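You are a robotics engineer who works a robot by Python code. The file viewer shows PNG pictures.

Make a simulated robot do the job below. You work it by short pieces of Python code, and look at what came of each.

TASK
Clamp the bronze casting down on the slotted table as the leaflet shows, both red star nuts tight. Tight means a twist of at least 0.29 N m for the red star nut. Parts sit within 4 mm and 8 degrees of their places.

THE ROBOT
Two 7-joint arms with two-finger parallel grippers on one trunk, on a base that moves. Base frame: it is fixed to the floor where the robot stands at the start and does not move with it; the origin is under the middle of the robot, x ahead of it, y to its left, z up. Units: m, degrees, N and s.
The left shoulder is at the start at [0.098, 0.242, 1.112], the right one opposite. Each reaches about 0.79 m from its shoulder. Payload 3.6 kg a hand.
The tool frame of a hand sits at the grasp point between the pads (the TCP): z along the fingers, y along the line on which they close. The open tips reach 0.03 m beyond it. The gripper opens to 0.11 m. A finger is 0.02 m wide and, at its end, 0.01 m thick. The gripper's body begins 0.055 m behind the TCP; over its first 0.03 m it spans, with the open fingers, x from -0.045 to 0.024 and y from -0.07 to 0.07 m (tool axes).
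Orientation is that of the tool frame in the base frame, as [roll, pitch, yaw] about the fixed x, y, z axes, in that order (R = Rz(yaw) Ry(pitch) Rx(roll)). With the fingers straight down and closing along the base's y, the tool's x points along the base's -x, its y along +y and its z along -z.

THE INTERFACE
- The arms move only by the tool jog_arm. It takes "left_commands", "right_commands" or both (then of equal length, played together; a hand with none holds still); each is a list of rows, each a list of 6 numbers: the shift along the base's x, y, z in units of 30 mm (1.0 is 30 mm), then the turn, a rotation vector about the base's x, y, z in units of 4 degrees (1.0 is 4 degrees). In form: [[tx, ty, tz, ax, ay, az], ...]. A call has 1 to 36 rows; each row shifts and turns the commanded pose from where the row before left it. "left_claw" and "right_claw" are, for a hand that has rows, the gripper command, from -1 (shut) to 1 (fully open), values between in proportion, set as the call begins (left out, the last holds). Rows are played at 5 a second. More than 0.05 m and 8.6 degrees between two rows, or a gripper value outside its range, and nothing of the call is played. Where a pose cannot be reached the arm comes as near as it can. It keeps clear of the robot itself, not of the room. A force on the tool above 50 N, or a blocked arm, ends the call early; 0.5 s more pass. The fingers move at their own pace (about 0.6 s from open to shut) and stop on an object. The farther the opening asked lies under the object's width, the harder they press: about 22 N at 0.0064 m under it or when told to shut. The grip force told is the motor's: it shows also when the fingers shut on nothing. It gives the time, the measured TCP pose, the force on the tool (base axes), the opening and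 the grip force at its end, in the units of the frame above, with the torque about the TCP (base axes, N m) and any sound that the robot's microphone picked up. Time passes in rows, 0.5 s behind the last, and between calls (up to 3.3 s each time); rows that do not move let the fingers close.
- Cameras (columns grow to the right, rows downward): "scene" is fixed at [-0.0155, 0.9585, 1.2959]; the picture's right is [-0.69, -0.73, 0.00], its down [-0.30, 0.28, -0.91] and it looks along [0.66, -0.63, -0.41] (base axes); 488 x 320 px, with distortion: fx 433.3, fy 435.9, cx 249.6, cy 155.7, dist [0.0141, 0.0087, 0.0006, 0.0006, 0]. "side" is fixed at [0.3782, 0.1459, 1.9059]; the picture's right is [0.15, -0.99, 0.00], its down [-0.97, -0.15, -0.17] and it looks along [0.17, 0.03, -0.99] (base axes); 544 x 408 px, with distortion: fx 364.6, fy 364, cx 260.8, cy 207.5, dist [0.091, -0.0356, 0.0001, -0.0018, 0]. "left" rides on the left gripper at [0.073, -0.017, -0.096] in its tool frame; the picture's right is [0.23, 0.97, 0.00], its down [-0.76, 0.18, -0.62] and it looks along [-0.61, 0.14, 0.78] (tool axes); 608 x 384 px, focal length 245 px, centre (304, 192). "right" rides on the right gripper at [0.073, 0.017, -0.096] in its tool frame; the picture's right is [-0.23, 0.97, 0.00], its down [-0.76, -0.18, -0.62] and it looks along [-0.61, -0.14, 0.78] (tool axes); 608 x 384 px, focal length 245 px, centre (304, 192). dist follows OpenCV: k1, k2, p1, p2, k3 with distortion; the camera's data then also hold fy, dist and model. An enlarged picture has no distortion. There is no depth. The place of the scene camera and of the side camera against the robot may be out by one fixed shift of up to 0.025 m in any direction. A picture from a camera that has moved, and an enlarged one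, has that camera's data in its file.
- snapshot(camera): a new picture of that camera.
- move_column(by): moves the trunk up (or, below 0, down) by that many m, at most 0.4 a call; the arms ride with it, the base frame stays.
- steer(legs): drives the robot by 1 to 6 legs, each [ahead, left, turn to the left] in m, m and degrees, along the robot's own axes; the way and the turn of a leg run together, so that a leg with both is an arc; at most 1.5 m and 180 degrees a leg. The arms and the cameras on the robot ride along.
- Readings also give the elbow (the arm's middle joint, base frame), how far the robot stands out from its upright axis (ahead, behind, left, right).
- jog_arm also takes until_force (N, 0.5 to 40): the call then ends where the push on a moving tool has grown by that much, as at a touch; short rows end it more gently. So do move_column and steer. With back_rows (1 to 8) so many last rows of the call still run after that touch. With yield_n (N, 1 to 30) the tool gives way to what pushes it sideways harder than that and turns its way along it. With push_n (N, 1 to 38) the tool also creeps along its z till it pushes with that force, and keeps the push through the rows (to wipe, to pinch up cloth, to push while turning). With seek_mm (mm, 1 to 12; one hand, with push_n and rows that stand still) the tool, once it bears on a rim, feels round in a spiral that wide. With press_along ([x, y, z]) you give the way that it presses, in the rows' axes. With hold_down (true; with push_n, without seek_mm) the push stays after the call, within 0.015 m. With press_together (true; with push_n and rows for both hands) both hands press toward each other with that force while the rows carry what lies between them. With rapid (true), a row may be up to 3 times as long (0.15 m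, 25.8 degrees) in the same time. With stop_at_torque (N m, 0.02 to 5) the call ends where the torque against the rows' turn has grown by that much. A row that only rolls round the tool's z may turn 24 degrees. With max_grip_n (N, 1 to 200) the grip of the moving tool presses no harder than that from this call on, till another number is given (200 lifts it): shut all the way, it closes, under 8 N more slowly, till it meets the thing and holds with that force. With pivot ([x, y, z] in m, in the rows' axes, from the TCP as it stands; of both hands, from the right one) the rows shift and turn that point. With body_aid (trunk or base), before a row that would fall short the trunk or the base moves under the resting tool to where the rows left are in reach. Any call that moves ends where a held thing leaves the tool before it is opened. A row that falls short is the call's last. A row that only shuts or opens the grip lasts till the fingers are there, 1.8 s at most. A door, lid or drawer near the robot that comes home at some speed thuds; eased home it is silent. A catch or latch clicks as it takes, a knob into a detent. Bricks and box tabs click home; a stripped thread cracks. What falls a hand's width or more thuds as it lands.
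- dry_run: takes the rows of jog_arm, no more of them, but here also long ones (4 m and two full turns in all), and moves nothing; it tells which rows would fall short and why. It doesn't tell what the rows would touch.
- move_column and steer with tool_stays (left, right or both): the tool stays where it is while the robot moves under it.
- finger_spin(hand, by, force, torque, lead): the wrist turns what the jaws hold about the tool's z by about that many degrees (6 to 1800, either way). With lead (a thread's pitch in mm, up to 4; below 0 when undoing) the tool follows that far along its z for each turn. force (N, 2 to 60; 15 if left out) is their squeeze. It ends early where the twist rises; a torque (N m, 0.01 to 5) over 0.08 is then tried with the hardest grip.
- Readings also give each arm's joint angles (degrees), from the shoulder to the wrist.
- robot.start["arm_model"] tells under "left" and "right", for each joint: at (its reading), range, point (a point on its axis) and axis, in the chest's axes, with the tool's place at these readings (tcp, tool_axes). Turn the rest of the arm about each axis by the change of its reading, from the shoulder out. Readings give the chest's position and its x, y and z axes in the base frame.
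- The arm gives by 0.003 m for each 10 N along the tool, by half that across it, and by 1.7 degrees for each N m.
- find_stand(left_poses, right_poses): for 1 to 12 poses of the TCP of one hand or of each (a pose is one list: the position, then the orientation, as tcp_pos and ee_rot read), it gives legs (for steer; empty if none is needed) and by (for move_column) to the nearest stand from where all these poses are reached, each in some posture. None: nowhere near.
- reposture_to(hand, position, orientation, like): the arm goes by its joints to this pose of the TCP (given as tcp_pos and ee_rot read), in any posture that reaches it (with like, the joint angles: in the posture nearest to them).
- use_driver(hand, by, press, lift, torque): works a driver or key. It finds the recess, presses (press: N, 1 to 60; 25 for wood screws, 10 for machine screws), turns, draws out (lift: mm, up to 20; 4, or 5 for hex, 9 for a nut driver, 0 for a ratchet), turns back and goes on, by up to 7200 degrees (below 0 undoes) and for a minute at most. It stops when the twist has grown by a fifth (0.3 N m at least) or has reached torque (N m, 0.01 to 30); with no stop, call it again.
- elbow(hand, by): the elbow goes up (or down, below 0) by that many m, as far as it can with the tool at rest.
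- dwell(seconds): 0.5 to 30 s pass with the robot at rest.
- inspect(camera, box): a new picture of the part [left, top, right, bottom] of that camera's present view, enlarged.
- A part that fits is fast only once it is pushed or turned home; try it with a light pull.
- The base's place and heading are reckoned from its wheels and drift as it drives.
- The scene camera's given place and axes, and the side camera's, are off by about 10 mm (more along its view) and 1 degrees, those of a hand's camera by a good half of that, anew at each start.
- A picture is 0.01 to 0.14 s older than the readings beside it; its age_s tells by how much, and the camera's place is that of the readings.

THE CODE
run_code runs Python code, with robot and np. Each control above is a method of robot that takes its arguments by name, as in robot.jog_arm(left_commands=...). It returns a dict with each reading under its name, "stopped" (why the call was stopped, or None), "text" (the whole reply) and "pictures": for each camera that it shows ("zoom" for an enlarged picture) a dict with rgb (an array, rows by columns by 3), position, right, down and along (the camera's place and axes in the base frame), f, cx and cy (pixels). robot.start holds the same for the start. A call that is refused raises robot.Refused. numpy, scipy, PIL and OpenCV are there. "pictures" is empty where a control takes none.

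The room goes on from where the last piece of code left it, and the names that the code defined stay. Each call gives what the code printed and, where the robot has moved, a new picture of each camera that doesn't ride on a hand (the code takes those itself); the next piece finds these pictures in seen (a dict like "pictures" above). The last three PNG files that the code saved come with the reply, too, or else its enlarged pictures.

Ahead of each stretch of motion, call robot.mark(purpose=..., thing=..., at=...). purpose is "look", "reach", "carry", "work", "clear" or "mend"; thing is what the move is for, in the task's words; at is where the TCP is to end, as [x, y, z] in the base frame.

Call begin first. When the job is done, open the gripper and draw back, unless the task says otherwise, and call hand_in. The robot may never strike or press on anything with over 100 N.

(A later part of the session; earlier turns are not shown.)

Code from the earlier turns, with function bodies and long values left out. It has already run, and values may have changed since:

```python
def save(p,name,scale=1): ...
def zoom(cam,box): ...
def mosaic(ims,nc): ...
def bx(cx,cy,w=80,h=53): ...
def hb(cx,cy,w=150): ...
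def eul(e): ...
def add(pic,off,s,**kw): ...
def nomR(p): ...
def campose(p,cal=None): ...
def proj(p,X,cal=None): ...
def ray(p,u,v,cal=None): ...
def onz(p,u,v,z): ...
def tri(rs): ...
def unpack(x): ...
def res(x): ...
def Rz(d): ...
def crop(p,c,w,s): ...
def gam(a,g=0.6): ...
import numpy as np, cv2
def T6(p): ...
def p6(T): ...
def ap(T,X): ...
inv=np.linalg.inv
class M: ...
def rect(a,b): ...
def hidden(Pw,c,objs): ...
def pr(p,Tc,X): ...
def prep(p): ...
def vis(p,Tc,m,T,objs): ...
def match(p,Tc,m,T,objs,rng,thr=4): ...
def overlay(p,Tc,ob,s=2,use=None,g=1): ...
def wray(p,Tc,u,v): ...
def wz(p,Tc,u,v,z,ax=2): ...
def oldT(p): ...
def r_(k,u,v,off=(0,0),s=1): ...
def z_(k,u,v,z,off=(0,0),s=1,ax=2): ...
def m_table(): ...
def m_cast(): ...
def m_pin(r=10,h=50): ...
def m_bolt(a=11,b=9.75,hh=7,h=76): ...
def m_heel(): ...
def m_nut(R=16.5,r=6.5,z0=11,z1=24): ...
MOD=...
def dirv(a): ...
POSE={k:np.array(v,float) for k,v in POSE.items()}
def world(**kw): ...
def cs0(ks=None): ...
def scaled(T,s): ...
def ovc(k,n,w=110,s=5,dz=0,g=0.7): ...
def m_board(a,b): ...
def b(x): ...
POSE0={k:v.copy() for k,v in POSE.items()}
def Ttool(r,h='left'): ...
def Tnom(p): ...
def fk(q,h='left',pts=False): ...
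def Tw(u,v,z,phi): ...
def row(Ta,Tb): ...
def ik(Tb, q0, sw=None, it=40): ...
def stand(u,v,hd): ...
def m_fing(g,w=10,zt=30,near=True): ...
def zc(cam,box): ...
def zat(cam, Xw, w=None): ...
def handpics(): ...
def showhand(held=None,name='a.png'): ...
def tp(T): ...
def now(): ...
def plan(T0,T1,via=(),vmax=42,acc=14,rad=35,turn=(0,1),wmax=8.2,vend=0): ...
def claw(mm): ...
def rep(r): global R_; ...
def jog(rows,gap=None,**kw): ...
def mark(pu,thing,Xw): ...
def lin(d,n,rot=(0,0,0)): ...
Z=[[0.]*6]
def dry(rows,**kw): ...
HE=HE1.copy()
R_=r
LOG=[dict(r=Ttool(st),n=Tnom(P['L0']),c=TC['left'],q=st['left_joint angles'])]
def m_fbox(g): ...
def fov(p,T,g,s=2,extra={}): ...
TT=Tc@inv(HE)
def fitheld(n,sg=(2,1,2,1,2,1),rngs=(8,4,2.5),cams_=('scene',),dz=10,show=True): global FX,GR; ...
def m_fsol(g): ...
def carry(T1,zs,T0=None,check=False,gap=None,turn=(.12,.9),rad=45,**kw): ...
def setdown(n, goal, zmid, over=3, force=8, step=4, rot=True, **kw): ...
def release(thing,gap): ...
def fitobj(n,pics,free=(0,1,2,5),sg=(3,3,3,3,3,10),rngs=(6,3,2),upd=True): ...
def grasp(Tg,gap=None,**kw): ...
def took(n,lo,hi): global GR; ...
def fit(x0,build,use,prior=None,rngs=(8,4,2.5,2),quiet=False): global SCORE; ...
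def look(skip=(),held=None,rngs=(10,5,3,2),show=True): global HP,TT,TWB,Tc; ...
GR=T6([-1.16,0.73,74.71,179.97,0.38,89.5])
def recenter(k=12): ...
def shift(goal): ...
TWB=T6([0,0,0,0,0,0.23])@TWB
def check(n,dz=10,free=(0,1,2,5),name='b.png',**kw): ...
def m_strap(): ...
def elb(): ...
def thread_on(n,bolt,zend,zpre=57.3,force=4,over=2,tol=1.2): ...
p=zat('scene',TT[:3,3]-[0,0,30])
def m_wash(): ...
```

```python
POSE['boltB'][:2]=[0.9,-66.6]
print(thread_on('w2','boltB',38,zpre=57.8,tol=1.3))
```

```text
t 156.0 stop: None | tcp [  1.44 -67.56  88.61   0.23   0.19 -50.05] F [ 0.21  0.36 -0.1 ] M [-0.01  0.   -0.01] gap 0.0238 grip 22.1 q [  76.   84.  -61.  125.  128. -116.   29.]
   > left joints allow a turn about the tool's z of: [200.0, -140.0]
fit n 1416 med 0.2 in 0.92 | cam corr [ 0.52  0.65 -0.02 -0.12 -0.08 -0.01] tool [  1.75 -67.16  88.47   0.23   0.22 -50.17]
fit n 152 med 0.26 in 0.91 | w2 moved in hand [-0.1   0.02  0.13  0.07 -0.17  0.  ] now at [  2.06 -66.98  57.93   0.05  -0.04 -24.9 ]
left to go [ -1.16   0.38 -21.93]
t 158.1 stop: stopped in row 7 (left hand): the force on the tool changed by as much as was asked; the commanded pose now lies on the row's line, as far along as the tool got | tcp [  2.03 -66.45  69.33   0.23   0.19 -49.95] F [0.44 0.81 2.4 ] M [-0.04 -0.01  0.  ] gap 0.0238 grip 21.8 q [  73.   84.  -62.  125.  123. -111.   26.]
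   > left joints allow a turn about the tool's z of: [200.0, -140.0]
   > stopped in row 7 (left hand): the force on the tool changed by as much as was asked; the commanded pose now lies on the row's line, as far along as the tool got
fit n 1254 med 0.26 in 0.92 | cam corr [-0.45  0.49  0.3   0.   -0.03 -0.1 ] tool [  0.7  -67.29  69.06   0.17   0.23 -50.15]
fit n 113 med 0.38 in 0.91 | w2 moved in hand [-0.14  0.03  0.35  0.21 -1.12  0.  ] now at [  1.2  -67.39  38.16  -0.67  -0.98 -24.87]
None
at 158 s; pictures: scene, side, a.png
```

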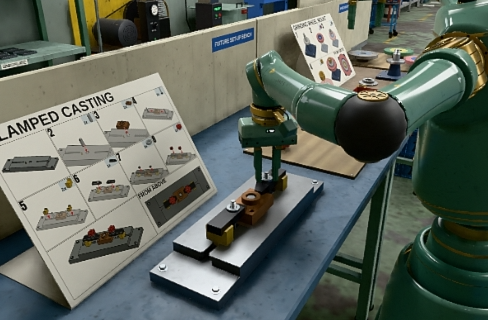

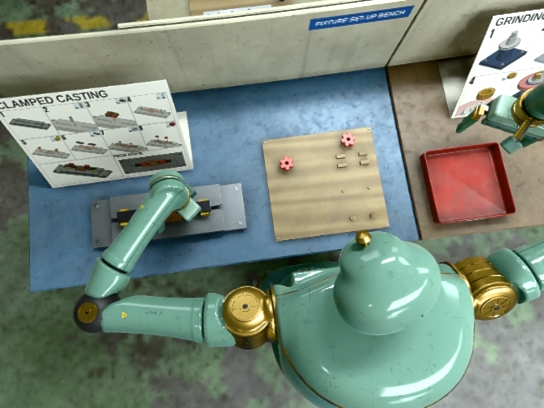

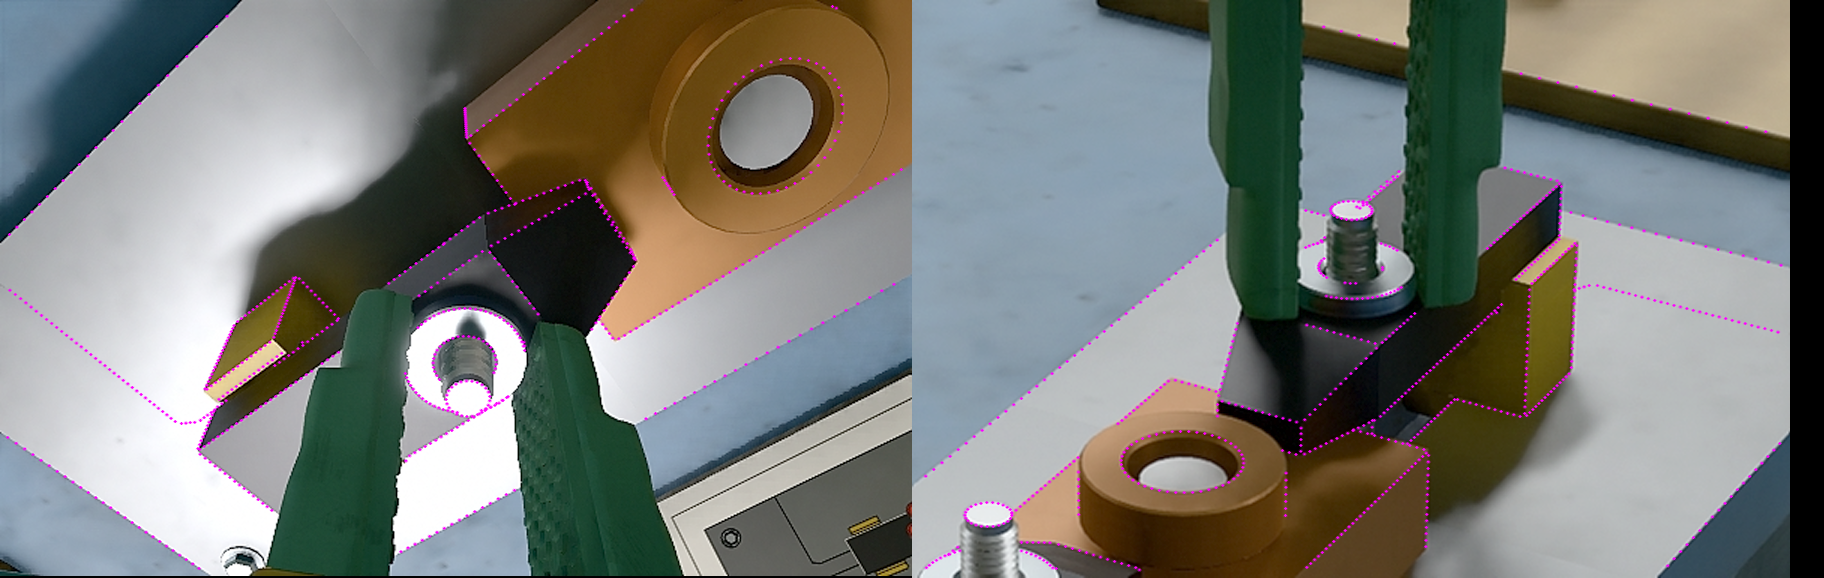

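```python
POSE['w2']=np.array([1.2,-67.3,38,0,0,0.])
release('second washer',54)
mark('reach','red star nut',(110,-370.5,7))
carry(Tw(110,-370.5,38,0.66),128,turn=(.2,.9))
look()
fitobj('nut1',HP,free=(0,1,5))
check('w2',3,(0,1))
check('boltB',70,(0,1))
check('boltA',70,(0,1),name='c.png')
# where is the wrist's axis against my tool frame?
A=[];y=[]
for l in LOG[2:]:
    T=l['c']@inv(HE);e=T[:3,3]-(TWB@l['r'])[:3,3]
    A+=[[1,0,T[0,0],T[0,1],-T[1,3]/1000],[0,1,T[1,0],T[1,1],T[0,3]/1000]];y+=list(e[:2])
A=np.array(A);s=np.linalg.lstsq(A,y,rcond=None)[0];sd=np.std(y-A@s);print(s,sd,sd*np.sqrt(np.diag(inv(A.T@A))))
```

```text
t 158.7 stop: None | tcp [  0.78 -67.93  69.17   0.24   0.33 -49.95] F [ 0.73 -0.    1.4 ] M [-0.05  0.03 -0.01] gap 0.0534 grip 0.2 q [  73.   84.  -62.  126.  123. -111.   26.]
   > left_mean force: [-0.07, 0.85, 1.67]
   > left joints allow a turn about the tool's z of: [200.0, -140.0]
15 rows: every row is in reach
t 162.2 stop: None | tcp [ 110.79 -370.09   36.97    0.     -0.3     0.75] F [0.67 0.54 0.5 ] M [-0.01 -0.01 -0.01] gap 0.0536 grip 0.1 q [  90.   25.  -82.   99.  117. -115.  112.]
   > left joints allow a turn about the tool's z of: [310.0, -100.0]
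fit n 634 med 0.56 in 0.74 | cam corr [-0.75 -0.16  0.09 -0.03  0.07 -0.06] tool [ 110.49 -371.05   37.31    0.04   -0.21    0.68]
fit n 460 med 0.7 in 0.67 | nut1 [ 110.   -370.5   -30.      0.      0.     -0.12]
fit n 97 med 0.64 in 0.64 | w2 [  0.17 -66.35  38.     0.     0.     0.  ]
fit n 26 med 0.06 in 0.96 | boltB [  0.47 -66.58 -20.06   0.     0.    90.  ]
fit n 57 med 0.2 in 0.84 | boltA [  0.79  65.77 -19.93   0.     0.    90.  ]
[ 0.14 -0.11  0.28 -0.37 -1.03] 0.6838458620644025 [0.18 0.16 0.16 0.16 0.35]
at 162 s; pictures: scene, side, a.png, b.png, c.png
```

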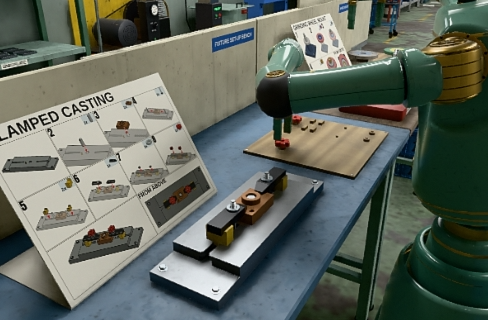

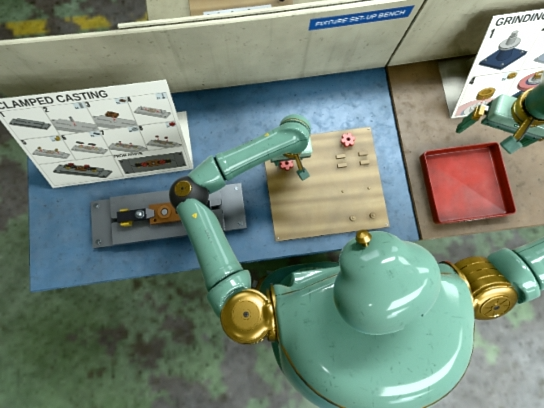

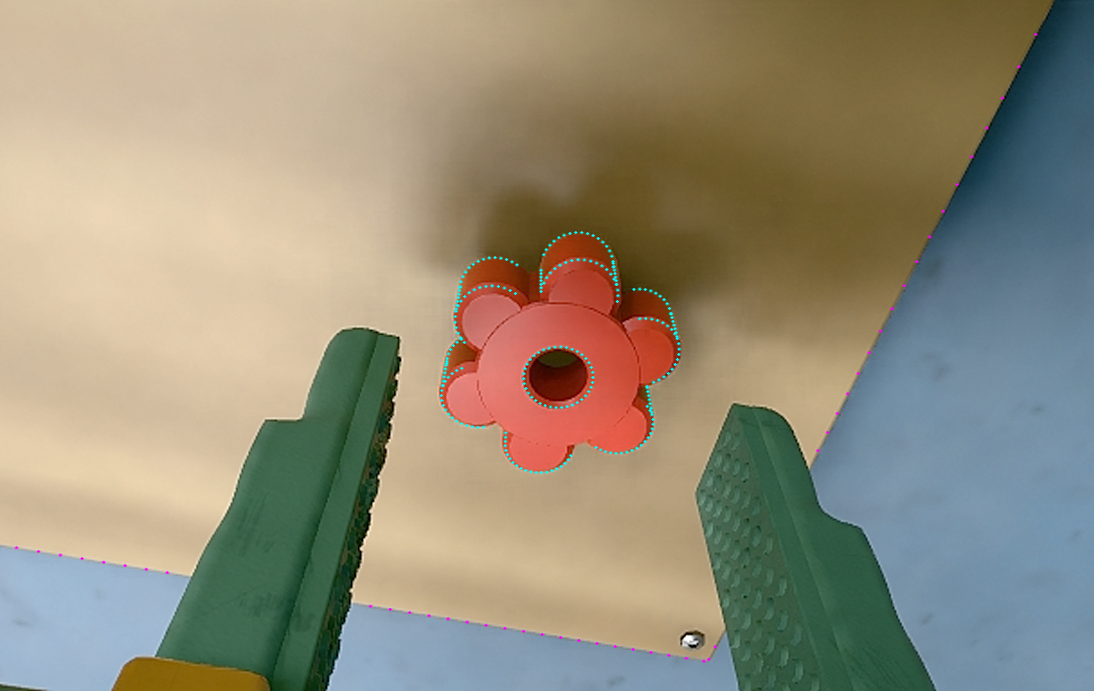

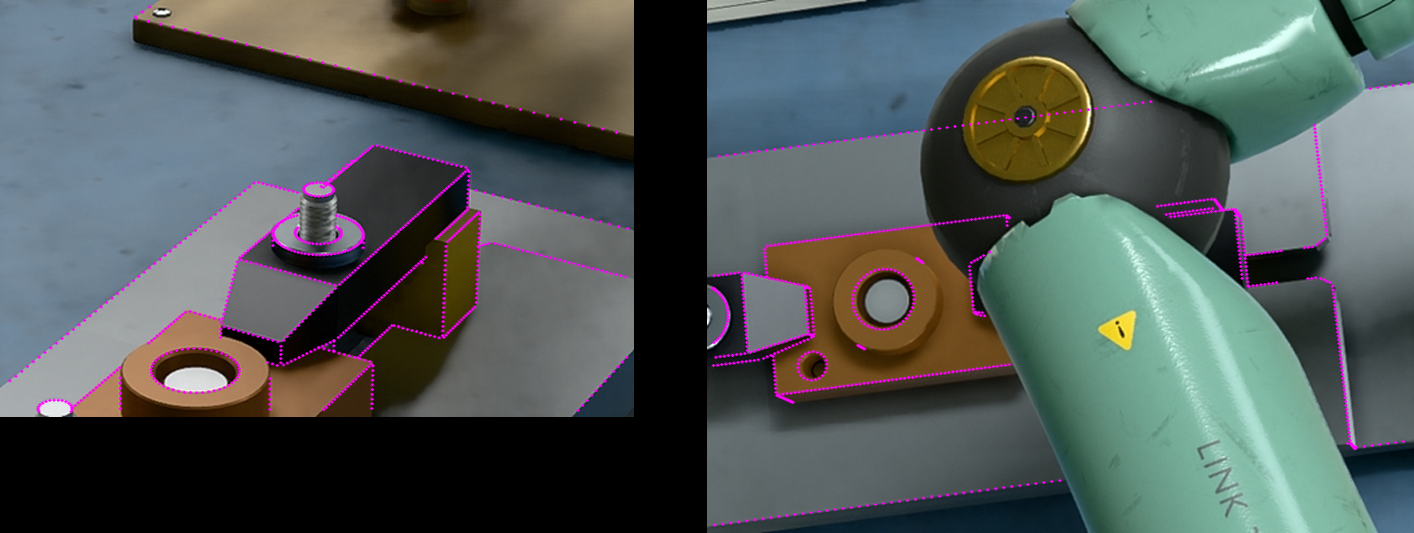

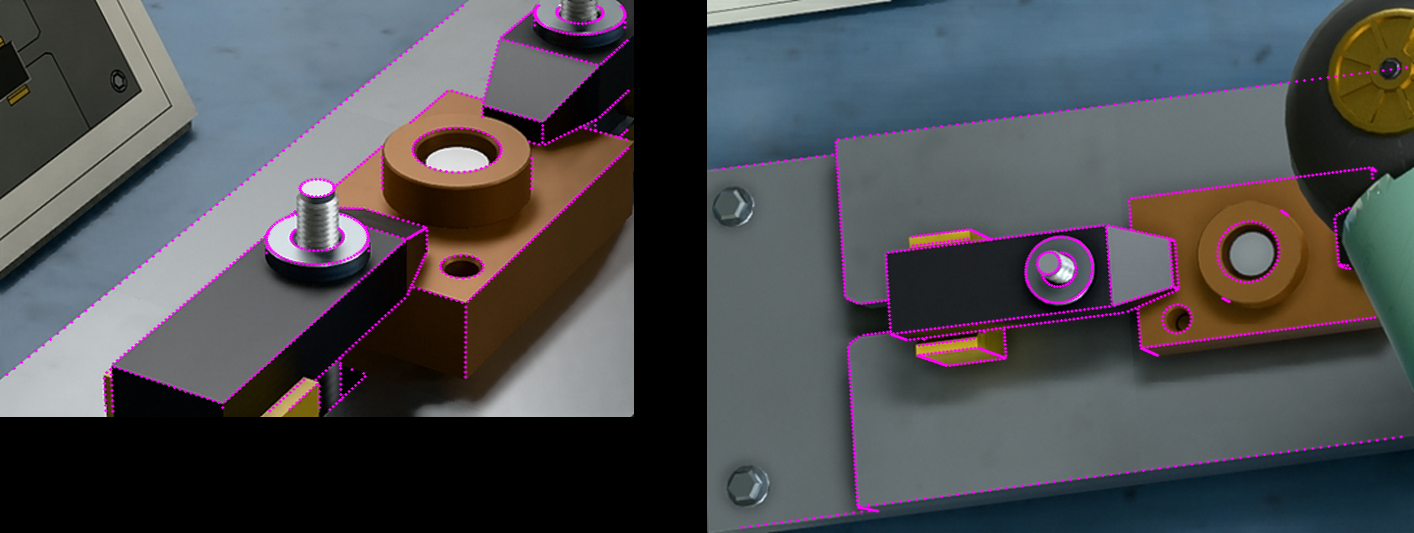

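```python
HE[:3,3]-=[-0.28,0.35,0]
def m_nut(R=15.5,r=6.5,zb=10,zt=23,rd=14.5,rh=6.2):
    m=M(1); m.cyl(0,0,rd,10,23.9,False); m.cyl(0,0,11,0,10,False); m.circ((0,0,24),rh); m.circ((0,0,24),rd)
    for k in range(6):
        x,y=R*np.cos(k*np.pi/3),R*np.sin(k*np.pi/3); m.cyl(x,y,r,zb,zt); m.circ((x,y,zt),r,k*60-85,k*60+90); m.circ((x,y,zb),r,k*60-85,k*60+90)
    return m
cs=[(HP[2],Tc)]+cs0(['sd_p1','sc_p4','sc_p1','L_c'])
def cost(v):
    m=m_nut(*v[:6]);T=T6([110+v[6],-370.5+v[7],-30,0,0,v[8]]);c=[]
    for p,Tk in cs:
        pl,uv,nn=match(p,Tk,m,T,[(m,T)],2.5);e=np.sum((pr(p,Tk,ap(T,pl))-uv)*nn,1);c.append(np.mean(np.log1p((e/.5)**2))*(2 if p is HP[2] else 1))
    return np.sum(c)
from scipy.optimize import minimize
v0=np.array([15.3,6.8,10.5,23,14.6,6.2,0,0,.3])
o=minimize(cost,v0,method='Nelder-Mead',options=dict(initial_simplex=np.vstack([v0,v0+.3*np.eye(9)]),maxfev=400));print(o.x,o.fun,cost(v0))
for n in('nut1','nut2'): MOD[n]=m_nut(*o.x[:6])
POSE['nut1']=np.array([110+o.x[6],-370.5+o.x[7],-30,0,0,o.x[8]])
LOG.pop();look()
print(p6(inv(TT)@T6(POSE['nut1'])))
```

```text
[15.41  6.96 11.45 22.24 14.34  6.28  0.19  0.05 -0.23] 2.741242691584004 6.0904961760959155
fit n 941 med 0.18 in 0.88 | cam corr [-0.8   0.14  0.29 -0.04 -0.01  0.03] tool [ 110.64 -370.75   37.48    0.04   -0.22    0.56]
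[   0.71    0.26   67.48  179.96   -0.22 -179.21]
at 162 s; pictures: a.png
```

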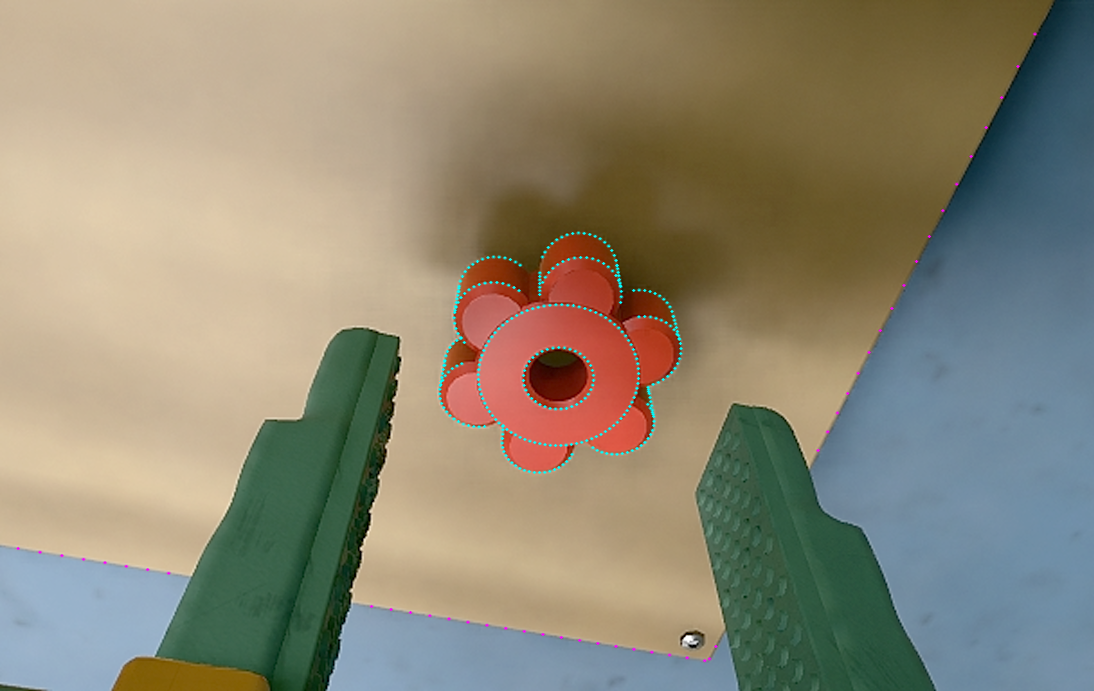

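```python
def nut_down(n,phi):
    jog(plan(TT,Tw(*POSE[n][:2],7,phi),vmax=14,acc=7))
    look(show=False); e=ap(inv(TT)@T6(POSE[n]),[0,0,17]); print('nut in tool',e); return e
e=nut_down('nut1',-0.2)
if abs(e[0])<0.8:
    jog(Z,left_claw=-1); took('nut1',37,43)
showhand()
```

```text
t 163.6 stop: None | tcp [ 110.97 -369.16    7.37   -0.1    -0.1     0.25] F [0.22 0.04 0.3 ] M [-0.   -0.01  0.  ] gap 0.0536 grip 0.0 q [  86.   25.  -83.   98.  112. -113.  109.]
   > left joints allow a turn about the tool's z of: [300.0, -70.0]
fit n 601 med 0.18 in 0.95 | cam corr [-0.85 -0.01 -0.37 -0.01 -0.04 -0.03] tool [ 110.11 -370.5     7.25   -0.12   -0.02    0.19]
nut in tool [-0.08  0.09 20.25]
t 164.6 stop: None | tcp [ 111.08 -369.53    6.94   -0.1    -0.      0.25] F [0.15 0.16 0.7 ] M [ 0.01 -0.03 -0.01] gap 0.04 grip 22.4 q [  86.   25.  -83.   98.  112. -113.  109.]
   > left_mean force: [-0.01, -0.07, 0.31]
   > left joints allow a turn about the tool's z of: [300.0, -70.0]
fit n 94 med 0.19 in 0.95 | cam corr [-1.03 -0.64 -0.02 -0.01  0.06  0.05] tool [ 110.01 -371.23    7.17    0.02    0.1     0.19]
fit n 387 med 0.25 in 0.92 | nut1 [ 110.48 -371.19  -30.      0.      0.     -0.19]
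GR [  -0.53    0.03   37.17  179.98    0.1  -179.62]
at 165 s; pictures: scene, side, a.png
```

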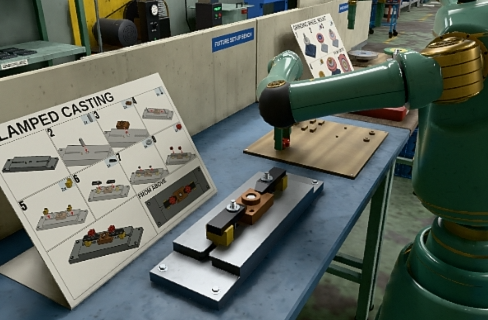

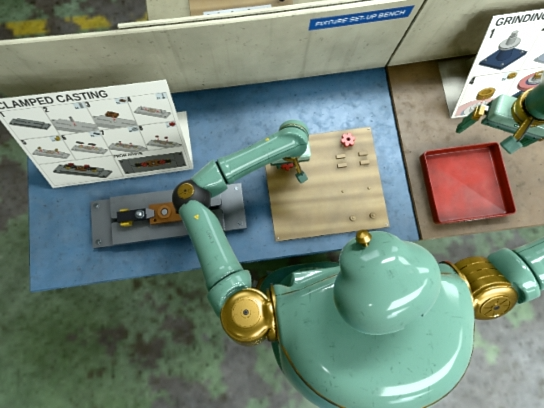

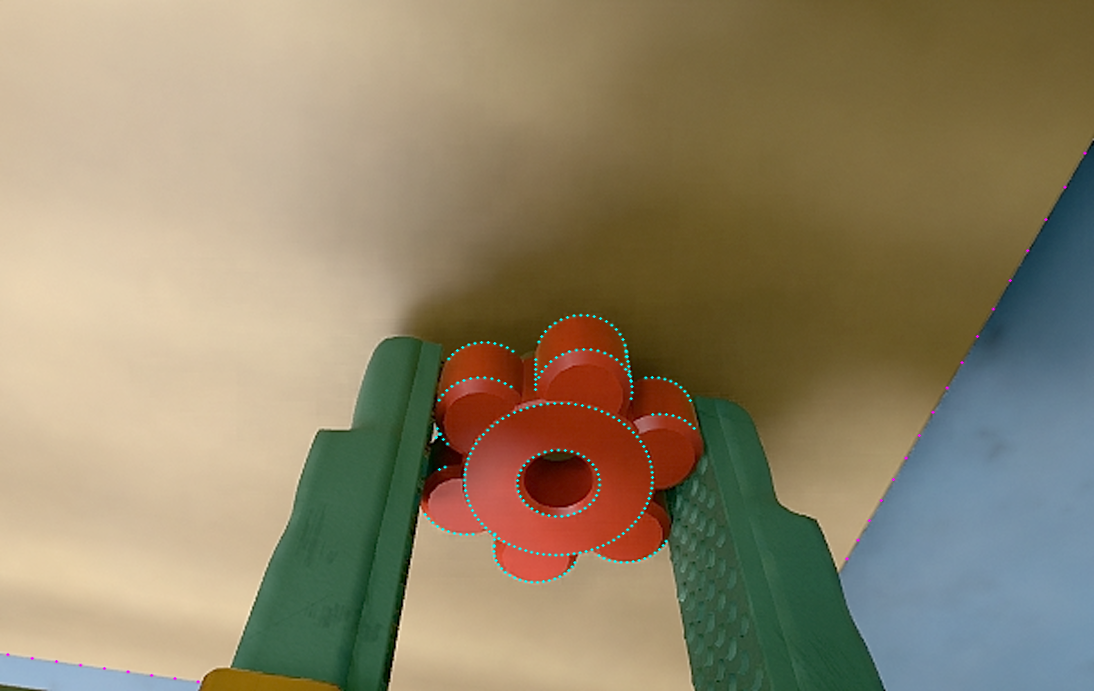

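```python
mark('carry','red star nut',(0.8,65.8,90))
carry(T6([0.8,65.8,63,0,0,90])@inv(GR),126,turn=(.2,.92))
look(held='nut1',show=False);fitheld('nut1',sg=(2,1,2,1,2,1),dz=0)
print(p6(GR))
```

```text
19 rows: every row is in reach
t 168.7 stop: None | tcp [ 2.23 66.02 99.94  0.1   0.   90.25] F [ 0.22 -0.69 -0.8 ] M [0.03 0.03 0.  ] gap 0.04 grip 22.1 q [ 105.   94.  -88.  107.  128. -114.  141.]
   > left joints allow a turn about the tool's z of: [310.0, -30.0]
fit n 923 med 0.12 in 0.92 | cam corr [-1.03 -0.25  0.05 -0.01 -0.11  0.08] tool [  2.81  66.67 100.46   0.09  -0.15  90.17]
fit n 428 med 0.26 in 0.92 | nut1 moved in hand [ 0.43 -0.12 -0.55  0.12  0.49 -0.  ] now at [ 3.03 66.71 63.83 -0.29  0.29 89.79]
[   0.02   -0.13   36.62  179.86   -0.39 -179.62]
at 169 s; pictures: scene, side, a.png
```

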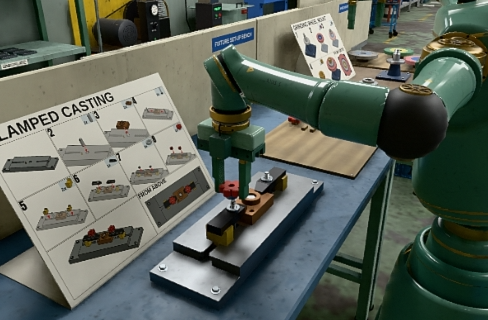

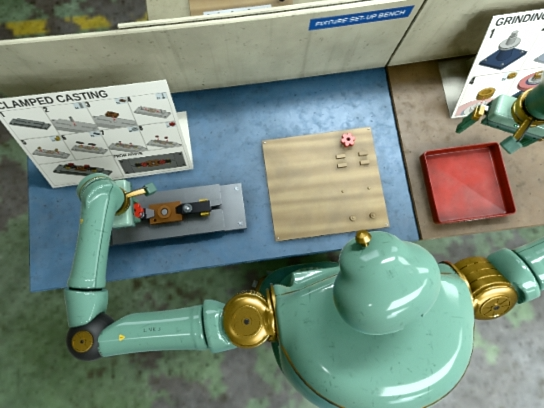

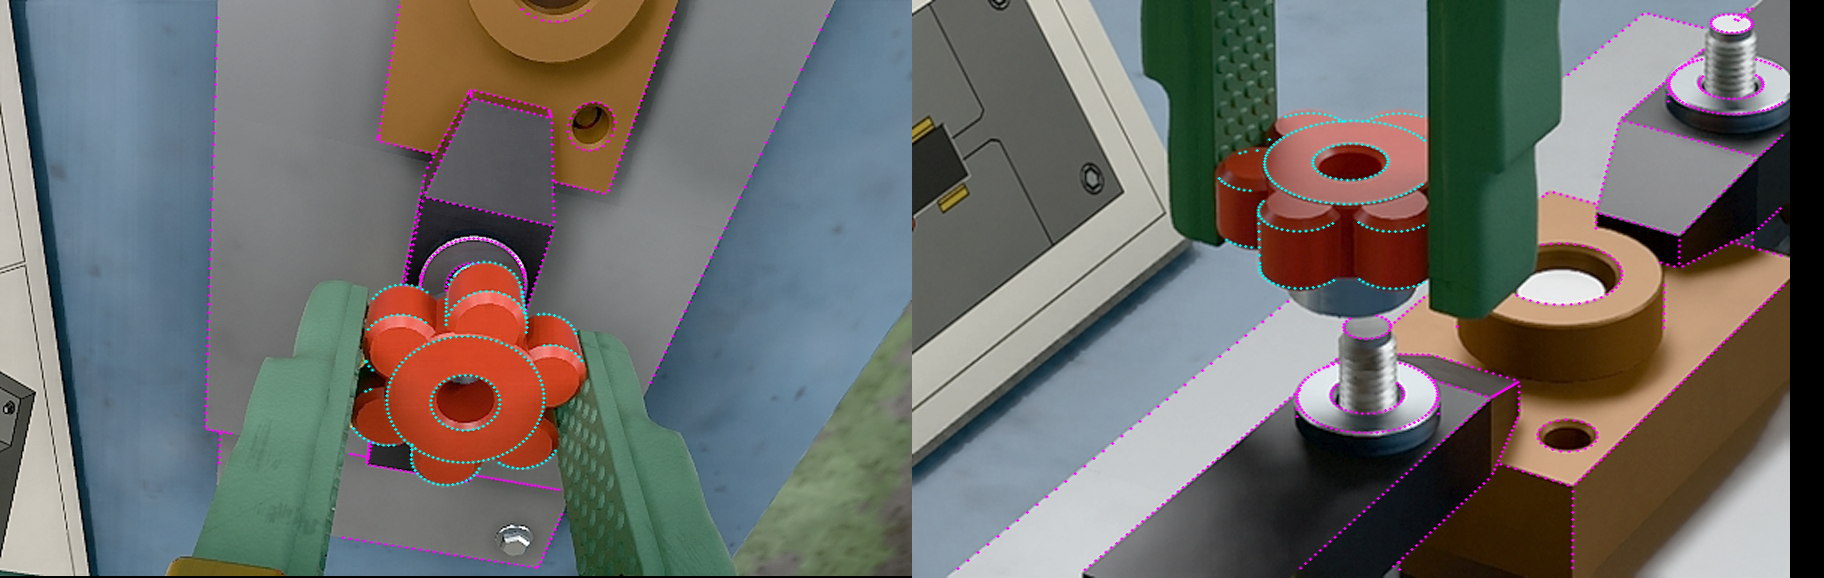

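```python
def nut_on(n,bolt,force=4):
    b=POSE[bolt][:2]
    d=shift([*b,57.5]); d[:2]*=.8
    jog(lin(d,2))
    look(held=n,show=False);fitheld(n,sg=(.3,.3,.3,.2,.2,.3),dz=0)
    d=shift([*b,47]); print('left to go',d)
    if np.hypot(*d[:2])>1.2: return False
    jog(lin([.7*d[0],.7*d[1],-1.5],1)+lin([0,0,d[2]+1.5],6),until_force=force)
    look(held=n,show=False);fitheld(n,sg=(.3,.3,.3,.2,.5,.3),dz=0)
nut_on('nut1','boltA')
```

```text
t 169.5 stop: None | tcp [-0.45 64.23 93.86  0.1   0.   90.15] F [-0.45  0.23  0.2 ] M [-0.02 -0.    0.05] gap 0.04 grip 22.5 q [ 104.   94.  -89.  108.  127. -112.  140.]
   > left joints allow a turn about the tool's z of: [310.0, -30.0]
fit n 846 med 0.11 in 0.94 | cam corr [-0.82 -0.34 -0.55 -0.02 -0.01  0.03] tool [-0.13 65.45 93.66  0.07 -0.13 90.04]
fit n 432 med 0.25 in 0.91 | nut1 moved in hand [-0.09  0.04  0.11  0.   -0.04 -0.01] now at [ 0.04 65.57 56.92 -0.28  0.27 89.66]
left to go [ 0.74  0.2  -9.92]
t 171.1 stop: None | tcp [ 0.22 64.07 84.54  0.1   0.   90.25] F [-0.4   0.43  1.8 ] M [0.04 0.06 0.02] gap 0.04 grip 22.1 q [ 103.   94.  -90.  108.  126. -110.  139.]
   > left joints allow a turn about the tool's z of: [310.0, -30.0]
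fit n 820 med 0.16 in 0.94 | cam corr [-1.09 -0.   -0.12  0.02 -0.    0.12] tool [ 0.13 65.62 85.02  0.11 -0.1  90.1 ]
fit n 432 med 0.23 in 0.91 | nut1 moved in hand [-0.04  0.04  0.05  0.02 -0.08 -0.07] now at [ 0.24 65.82 48.24 -0.26  0.16 89.79]
at 171 s; pictures: scene, side, a.png
```

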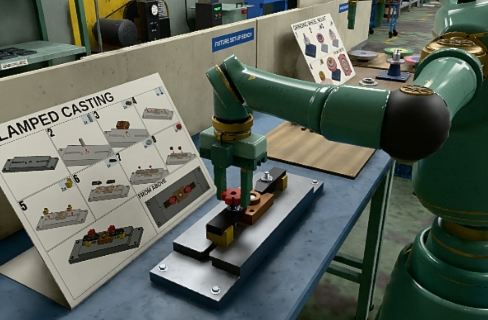

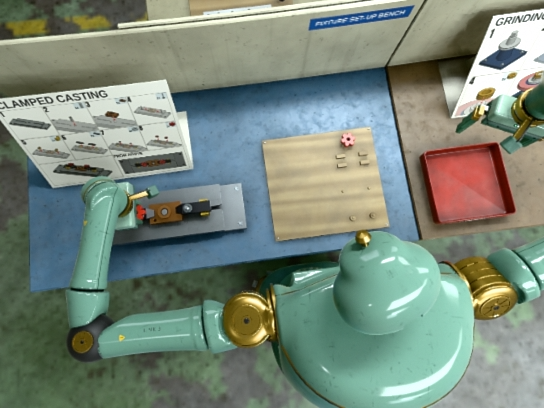

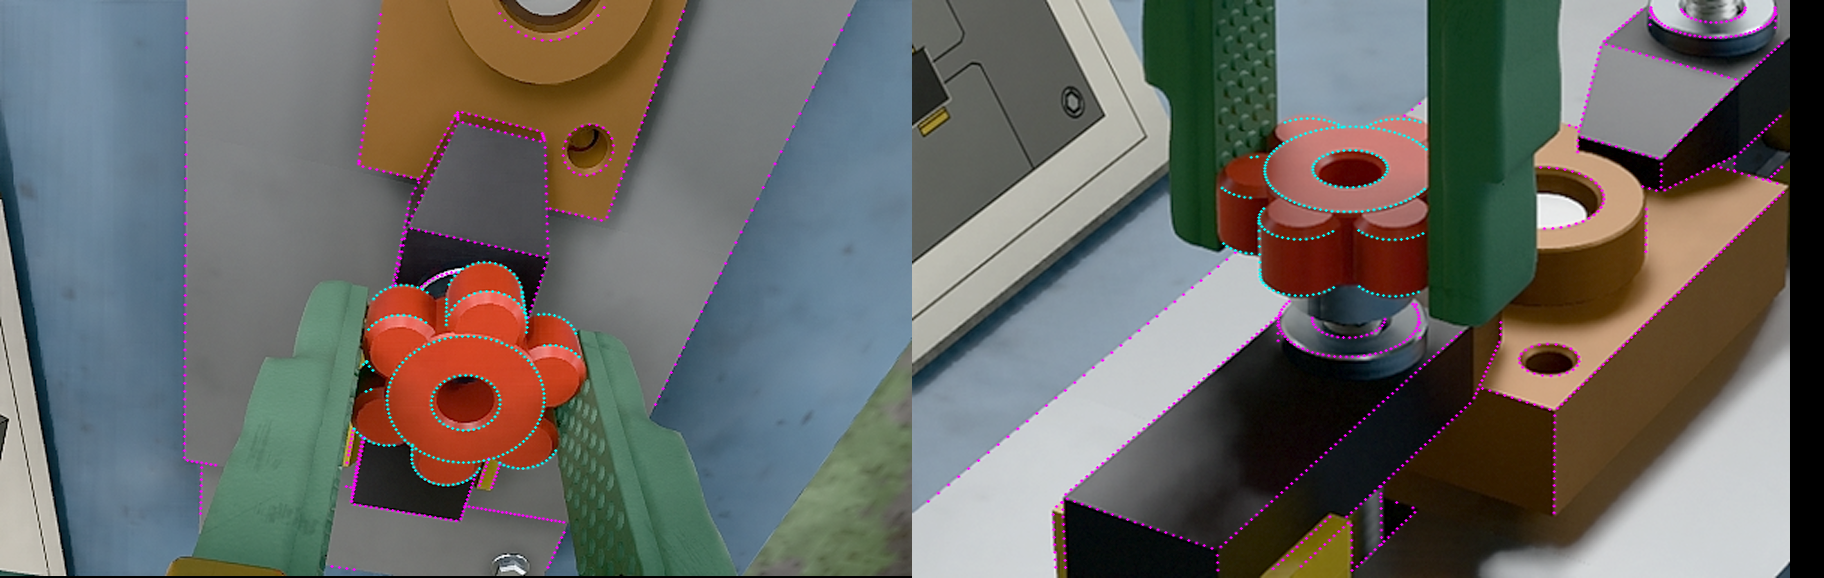

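```python
def roll(deg,mx=22):
    n=int(np.ceil(abs(deg)/mx))+1; w=np.ones(n); w[0]=w[-1]=.5; w/=w.sum()
    return [[0,0,0,0,0,float(deg*a/4)] for a in w]
rows=roll(-300,18)
assert dry(rows)
mark('work','red star nut',(0.5,65.8,80))
jog(rows,push_n=3,stop_at_torque=0.3)
look(held='nut1',show=False);fitheld('nut1',sg=(.5,.3,.5,.2,.5,2),dz=0)
```

```text
18 rows: every row is in reach
t 175.2 stop: None | tcp [ -1.12  66.84  83.74   0.17  -0.1  150.25] F [1.02 2.1  2.1 ] M [ 0.12 -0.08  0.04] gap 0.04 grip 22.1 q [  93.   95.  -80.  108.  125. -109. -162.]
   > left joints allow a turn about the tool's z of: [10.0, -330.0]
fit n 1761 med 0.28 in 0.83 | cam corr [ 0.86 -2.06 -0.14 -0.07  0.04  0.03] tool [ -0.25  66.01  83.87   0.23  -0.13 150.08]
fit n 508 med 0.19 in 0.9 | nut1 moved in hand [ 0.    0.02  0.03 -0.1   0.14 -0.17] now at [ -0.25  66.21  47.06  -0.32   0.4  149.94]
at 175 s; pictures: scene, side, a.png
```

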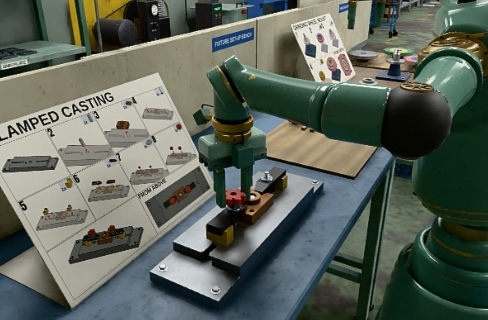

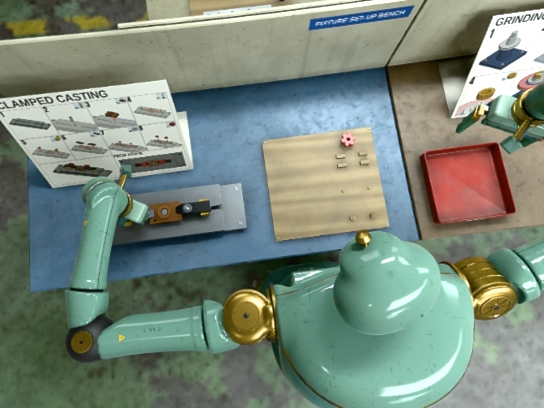

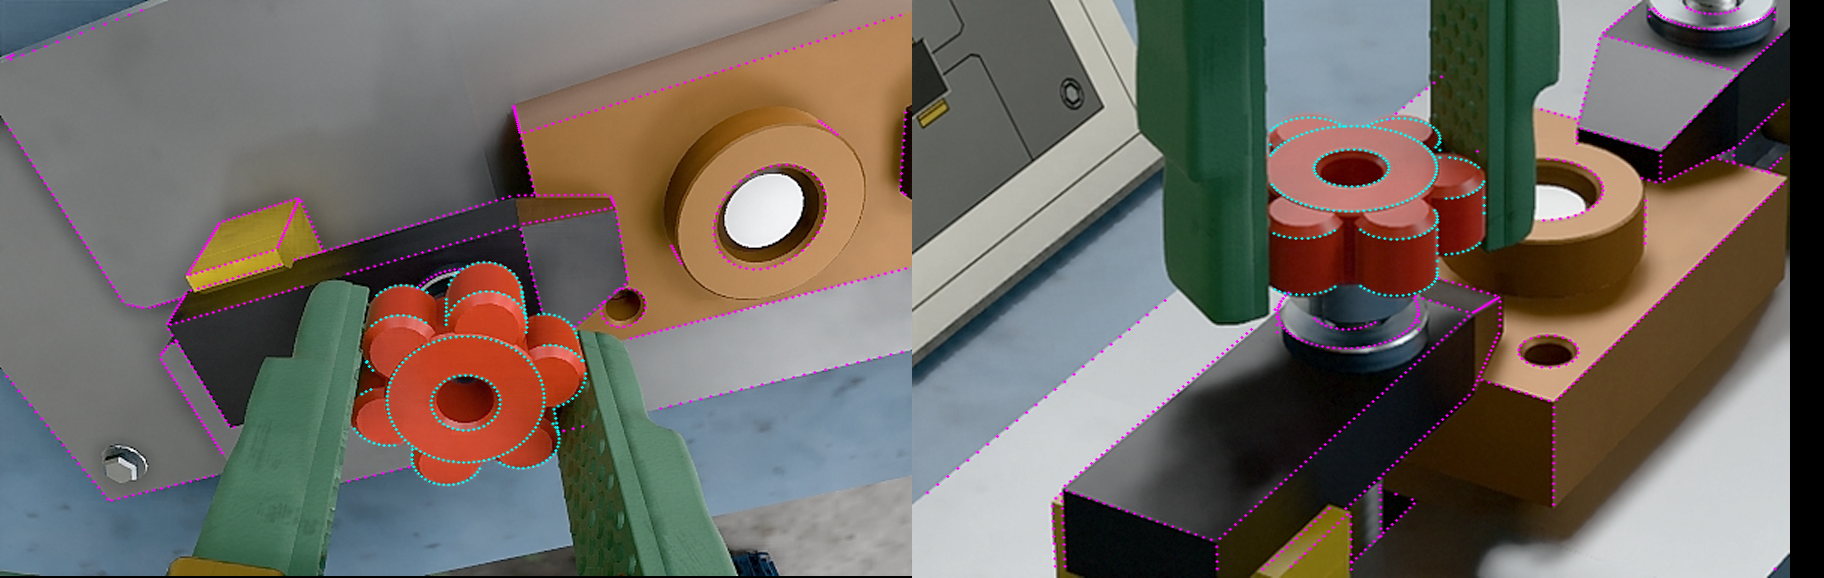

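```python
def stroke(n,deg=300,tq=0.2,mx=18):
    global GR
    POSE[n]=p6(TT@GR)
    jog(Z,gap=53)
    jog(roll(deg,23.5))
    look(skip=[n],show=False); c=POSE[n][:3]+[0,0,15]
    fitobj(n,[HP[2],zat('scene',c)],free=(0,1,2,5),sg=(1,1,.5,1,1,10),rngs=(10,5,2.5))
    GR=inv(TT)@T6(POSE[n]); e=ap(GR,[0,0,17]); print('nut in tool',e,p6(GR)[5])
    assert np.hypot(*e[:2])<1.6
    jog(Z,left_claw=-1); assert 0.038<R_['left_finger_gap']<0.0425
    r=jog(roll(-deg,mx),push_n=2.5,stop_at_torque=tq)
    look(held=n,show=False);fitheld(n,sg=(.7,.7,.5,.2,.5,2),dz=0)
    return r['stopped']
for k in range(2):
    if stroke('nut1'): break
```

```text
t 175.7 stop: None | tcp [ -0.09  64.98  83.69   0.22  -0.01 150.25] F [-0.56 -0.15  0.3 ] M [ 0.02  0.02 -0.01] gap 0.0529 grip 0.1 q [  93.   94.  -80.  108.  125. -108. -162.]
   > left_mean force: [0.03, 0.77, 0.81]
   > left joints allow a turn about the tool's z of: [10.0, -330.0]
t 178.9 stop: None | tcp [ 0.13 65.02 83.79 -0.1  -0.   90.45] F [-0.08 -0.29 -0.5 ] M [-0.05  0.    0.03] gap 0.0529 grip 0.0 q [  75.   95.  -64.  107.  126. -107.  137.]
   > left joints allow a turn about the tool's z of: [310.0, -30.0]
fit n 887 med 0.17 in 0.83 | cam corr [-0.94 -1.35 -0.52  0.02 -0.1   0.02] tool [ 0.06 65.12 83.28 -0.1   0.01 90.14]
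fit n 575 med 0.27 in 0.91 | nut1 [  0.15  66.47  47.01  -0.32   0.4  149.95]
nut in tool [-1.36  0.05 19.27] 120.19370049774305
t 180.1 stop: None | tcp [ 0.2  64.9  83.44  0.1   0.2  90.35] F [-0.01 -0.41  0.3 ] M [0.03 0.08 0.01] gap 0.0401 grip 22.5 q [  75.   95.  -64.  107.  126. -107.  137.]
   > left_mean force: [-0.23, -0.27, 0.0]
   > left joints allow a turn about the tool's z of: [310.0, -30.0]
t 184.1 stop: None | tcp [ -0.54  64.49  81.34   0.35  -0.2  150.25] F [1.11 1.35 3.4 ] M [ 0.08 -0.06  0.03] gap 0.0401 grip 22.0 q [  72.   95.  -62.  108.  125. -106. -163.]
   > left joints allow a turn about the tool's z of: [10.0, -360.0]
fit n 1728 med 0.27 in 0.84 | cam corr [ 0.95 -0.76 -0.29  0.01 -0.05 -0.01] tool [  0.73  65.24  81.6    0.38  -0.18 150.16]
fit n 499 med 0.27 in 0.87 | nut1 moved in hand [-0.19  0.01 -0.41 -0.27  0.5  -0.36] now at [  -0.44   66.23   45.73   -0.08    0.72 -149.68]
t 184.7 stop: None | tcp [ -1.38  66.29  80.54   0.36   0.02 150.15] F [-0.   -0.73 -0.3 ] M [-0.01 -0.04  0.02] gap 0.0531 grip 0.1 q [  72.   95.  -62.  108.  125. -105. -163.]
   > left_mean force: [-0.02, 0.44, 1.19]
   > left joints allow a turn about the tool's z of: [10.0, -360.0]
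t 187.9 stop: None | tcp [-0.9  64.69 80.04  0.1   0.   90.55] F [-0.04  0.95  0.5 ] M [-0.03  0.02 -0.01] gap 0.0531 grip 0.0 q [  60.   96.  -50.  107.  125. -103.  136.]
   > left joints allow a turn about the tool's z of: [310.0, -40.0]
fit n 831 med 0.15 in 0.87 | cam corr [-1.03 -0.93  0.32 -0.   -0.03  0.09] tool [-0.16 65.73 80.37 -0.05 -0.07 90.3 ]
fit n 567 med 0.32 in 0.9 | nut1 [   0.15   66.64   45.75   -0.08    0.72 -149.88]
nut in tool [-0.8  -0.12 17.62] 60.1726555333622
t 188.8 stop: None | tcp [-0.76 64.64 80.34 -0.    0.1  90.35] F [0.19 1.4  1.7 ] M [-0.01  0.   -0.03] gap 0.0399 grip 21.8 q [  60.   96.  -50.  107.  125. -104.  136.]
   > left_mean force: [0.14, 0.18, 0.75]
   > left joints allow a turn about the tool's z of: [310.0, -40.0]
t 192.8 stop: None | tcp [ -1.57  66.54  78.54   0.48  -0.16 150.25] F [1.13 1.76 3.2 ] M [ 0.12 -0.13  0.05] gap 0.0399 grip 22.0 q [  63.   96.  -54.  108.  124. -104. -164.]
   > left joints allow a turn about the tool's z of: [0.0, -340.0]
fit n 1698 med 0.26 in 0.84 | cam corr [ 1.14 -2.15  0.76 -0.03  0.02  0.03] tool [  0.25  65.57  79.46   0.36  -0.09 150.  ]
fit n 492 med 0.22 in 0.9 | nut1 moved in hand [ 0.41  0.13  0.31 -0.24  0.53 -0.13] now at [ -0.01  66.08  44.53   0.28   0.57 -90.03]
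at 193 s; pictures: scene, side, a.png
```

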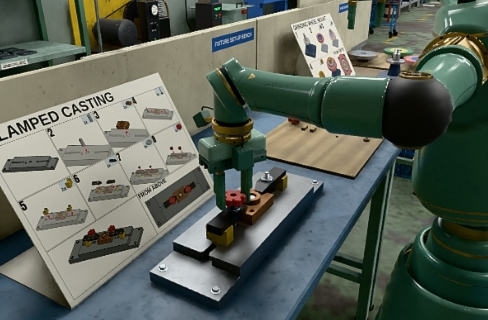

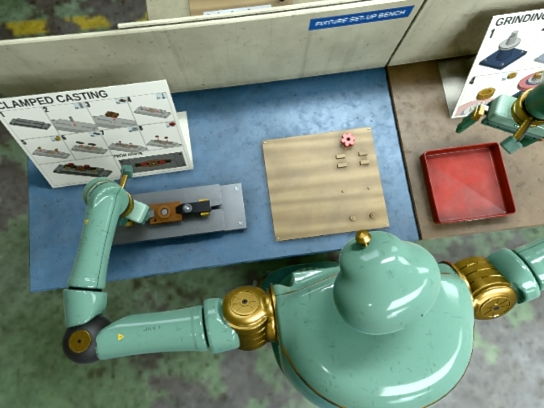

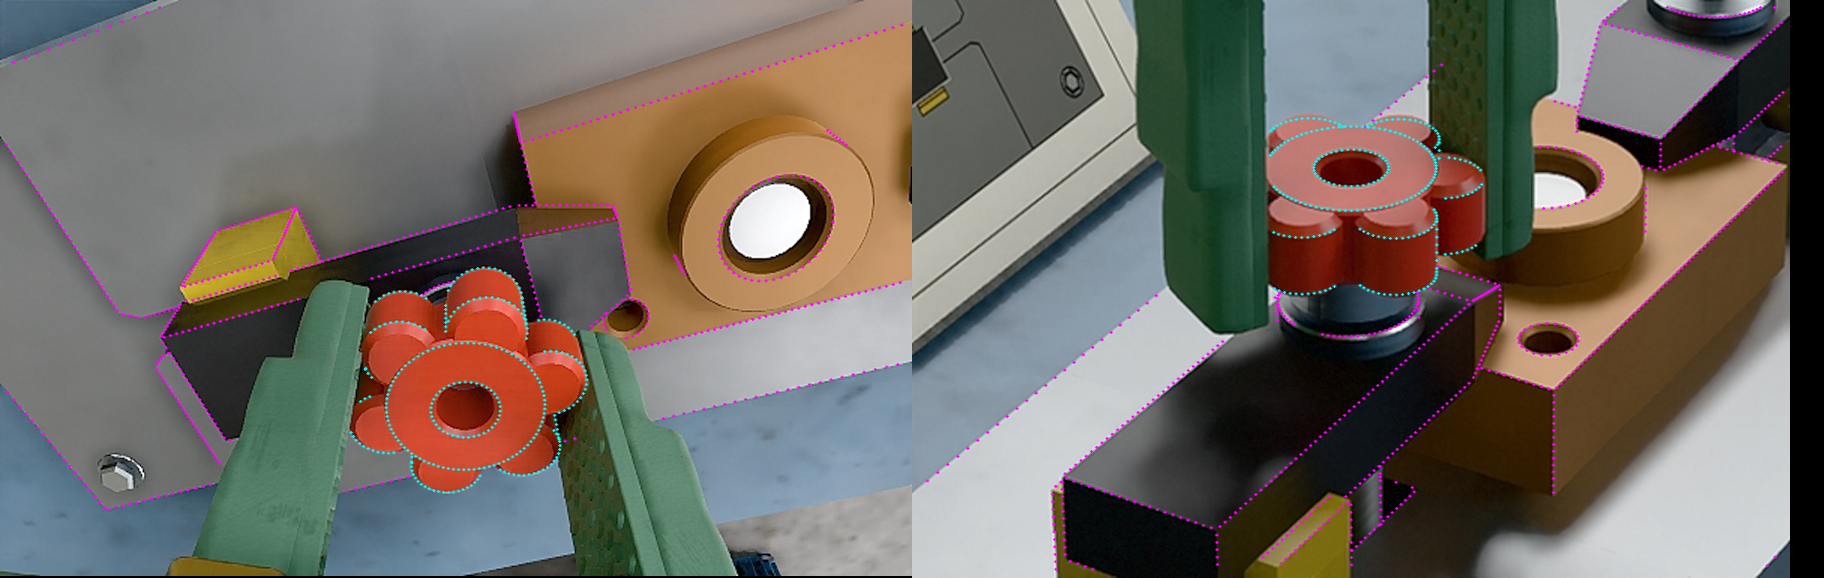

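```python
def regrip(n,deg=300):
    global GR
    POSE[n]=p6(TT@GR);POSE[n][3:5]=0
    jog(Z,gap=53)
    jog(roll(deg,23.5))
    look(skip=[n],show=False); c=POSE[n][:3]+[0,0,15]
    fitobj(n,[HP[2],zat('scene',c)],free=(0,1,2,5),sg=(1,1,.5,1,1,10),rngs=(10,5,2.5))
    GR=inv(TT)@T6(POSE[n]); e=ap(GR,[0,0,17]); print('nut in tool',e,p6(GR)[5])
    assert np.hypot(*e[:2])<1.7
    jog(Z,left_claw=-1); assert 0.038<R_['left_finger_gap']<0.0425
def turn(n,deg,mx,tq,push=2.5):
    kw=dict(push_n=push) if push else {}
    r=jog(roll(-deg,mx),stop_at_torque=tq,**kw)
    look(held=n,show=False);fitheld(n,sg=(.7,.7,.5,.2,.5,3),dz=0)
    return r['stopped']
regrip('nut1'); turn('nut1',285,14,0.12)
```

```text
t 194.0 stop: None | tcp [ -1.9   66.69  78.44   0.36   0.02 150.05] F [-0.18 -0.26  0.3 ] M [-0.01 -0.01 -0.03] gap 0.0533 grip 0.2 q [  63.   96.  -53.  108.  125. -104. -164.]
   > left_mean force: [-0.19, 0.28, 0.32]
   > left joints allow a turn about the tool's z of: [0.0, -340.0]
t 197.3 stop: None | tcp [-1.79 64.89 78.94  0.   -0.1  90.65] F [-0.43 -0.4   1.4 ] M [ 0.04 -0.    0.02] gap 0.0533 grip 0.2 q [ 45.  98. -38. 108. 125. -99. 134.]
   > left joints allow a turn about the tool's z of: [300.0, -40.0]
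fit n 826 med 0.15 in 0.86 | cam corr [ 0.2  -0.51 -0.2   0.01 -0.12  0.05] tool [-0.42 65.51 78.47 -0.15 -0.18 90.38]
fit n 574 med 0.22 in 0.89 | nut1 [ -0.03  66.47  44.5    0.     0.   -90.21]
nut in tool [-1.   -0.35 16.96] 0.5863779064077183
t 198.0 stop: None | tcp [-1.35 64.79 78.6  -0.3   0.1  90.35] F [ 0.26 -0.18  1.5 ] M [-0.01  0.03 -0.01] gap 0.0401 grip 22.4 q [ 45.  98. -38. 107. 125. -99. 134.]
   > left_mean force: [-0.31, -0.22, 0.67]
   > left joints allow a turn about the tool's z of: [300.0, -40.0]
t 202.8 stop: None | tcp [  0.31  65.14  77.4    0.29  -0.08 165.35] F [0.84 1.84 2.  ] M [ 0.04 -0.05  0.01] gap 0.0401 grip 21.6 q [  55.   96.  -47.  108.  124. -102. -150.]
   > left joints allow a turn about the tool's z of: [20.0, -360.0]
fit n 2036 med 0.31 in 0.86 | cam corr [ 0.75 -0.6  -0.91 -0.04  0.05  0.03] tool [  0.4   65.67  77.27   0.32  -0.07 165.26]
fit n 478 med 0.3 in 0.87 | nut1 moved in hand [-0.06  0.44 -0.06 -0.01  0.44 -0.68] now at [ -0.58  65.96  43.36   0.13  -0.28 -14.65]
at 203 s; pictures: scene, side, a.png
```

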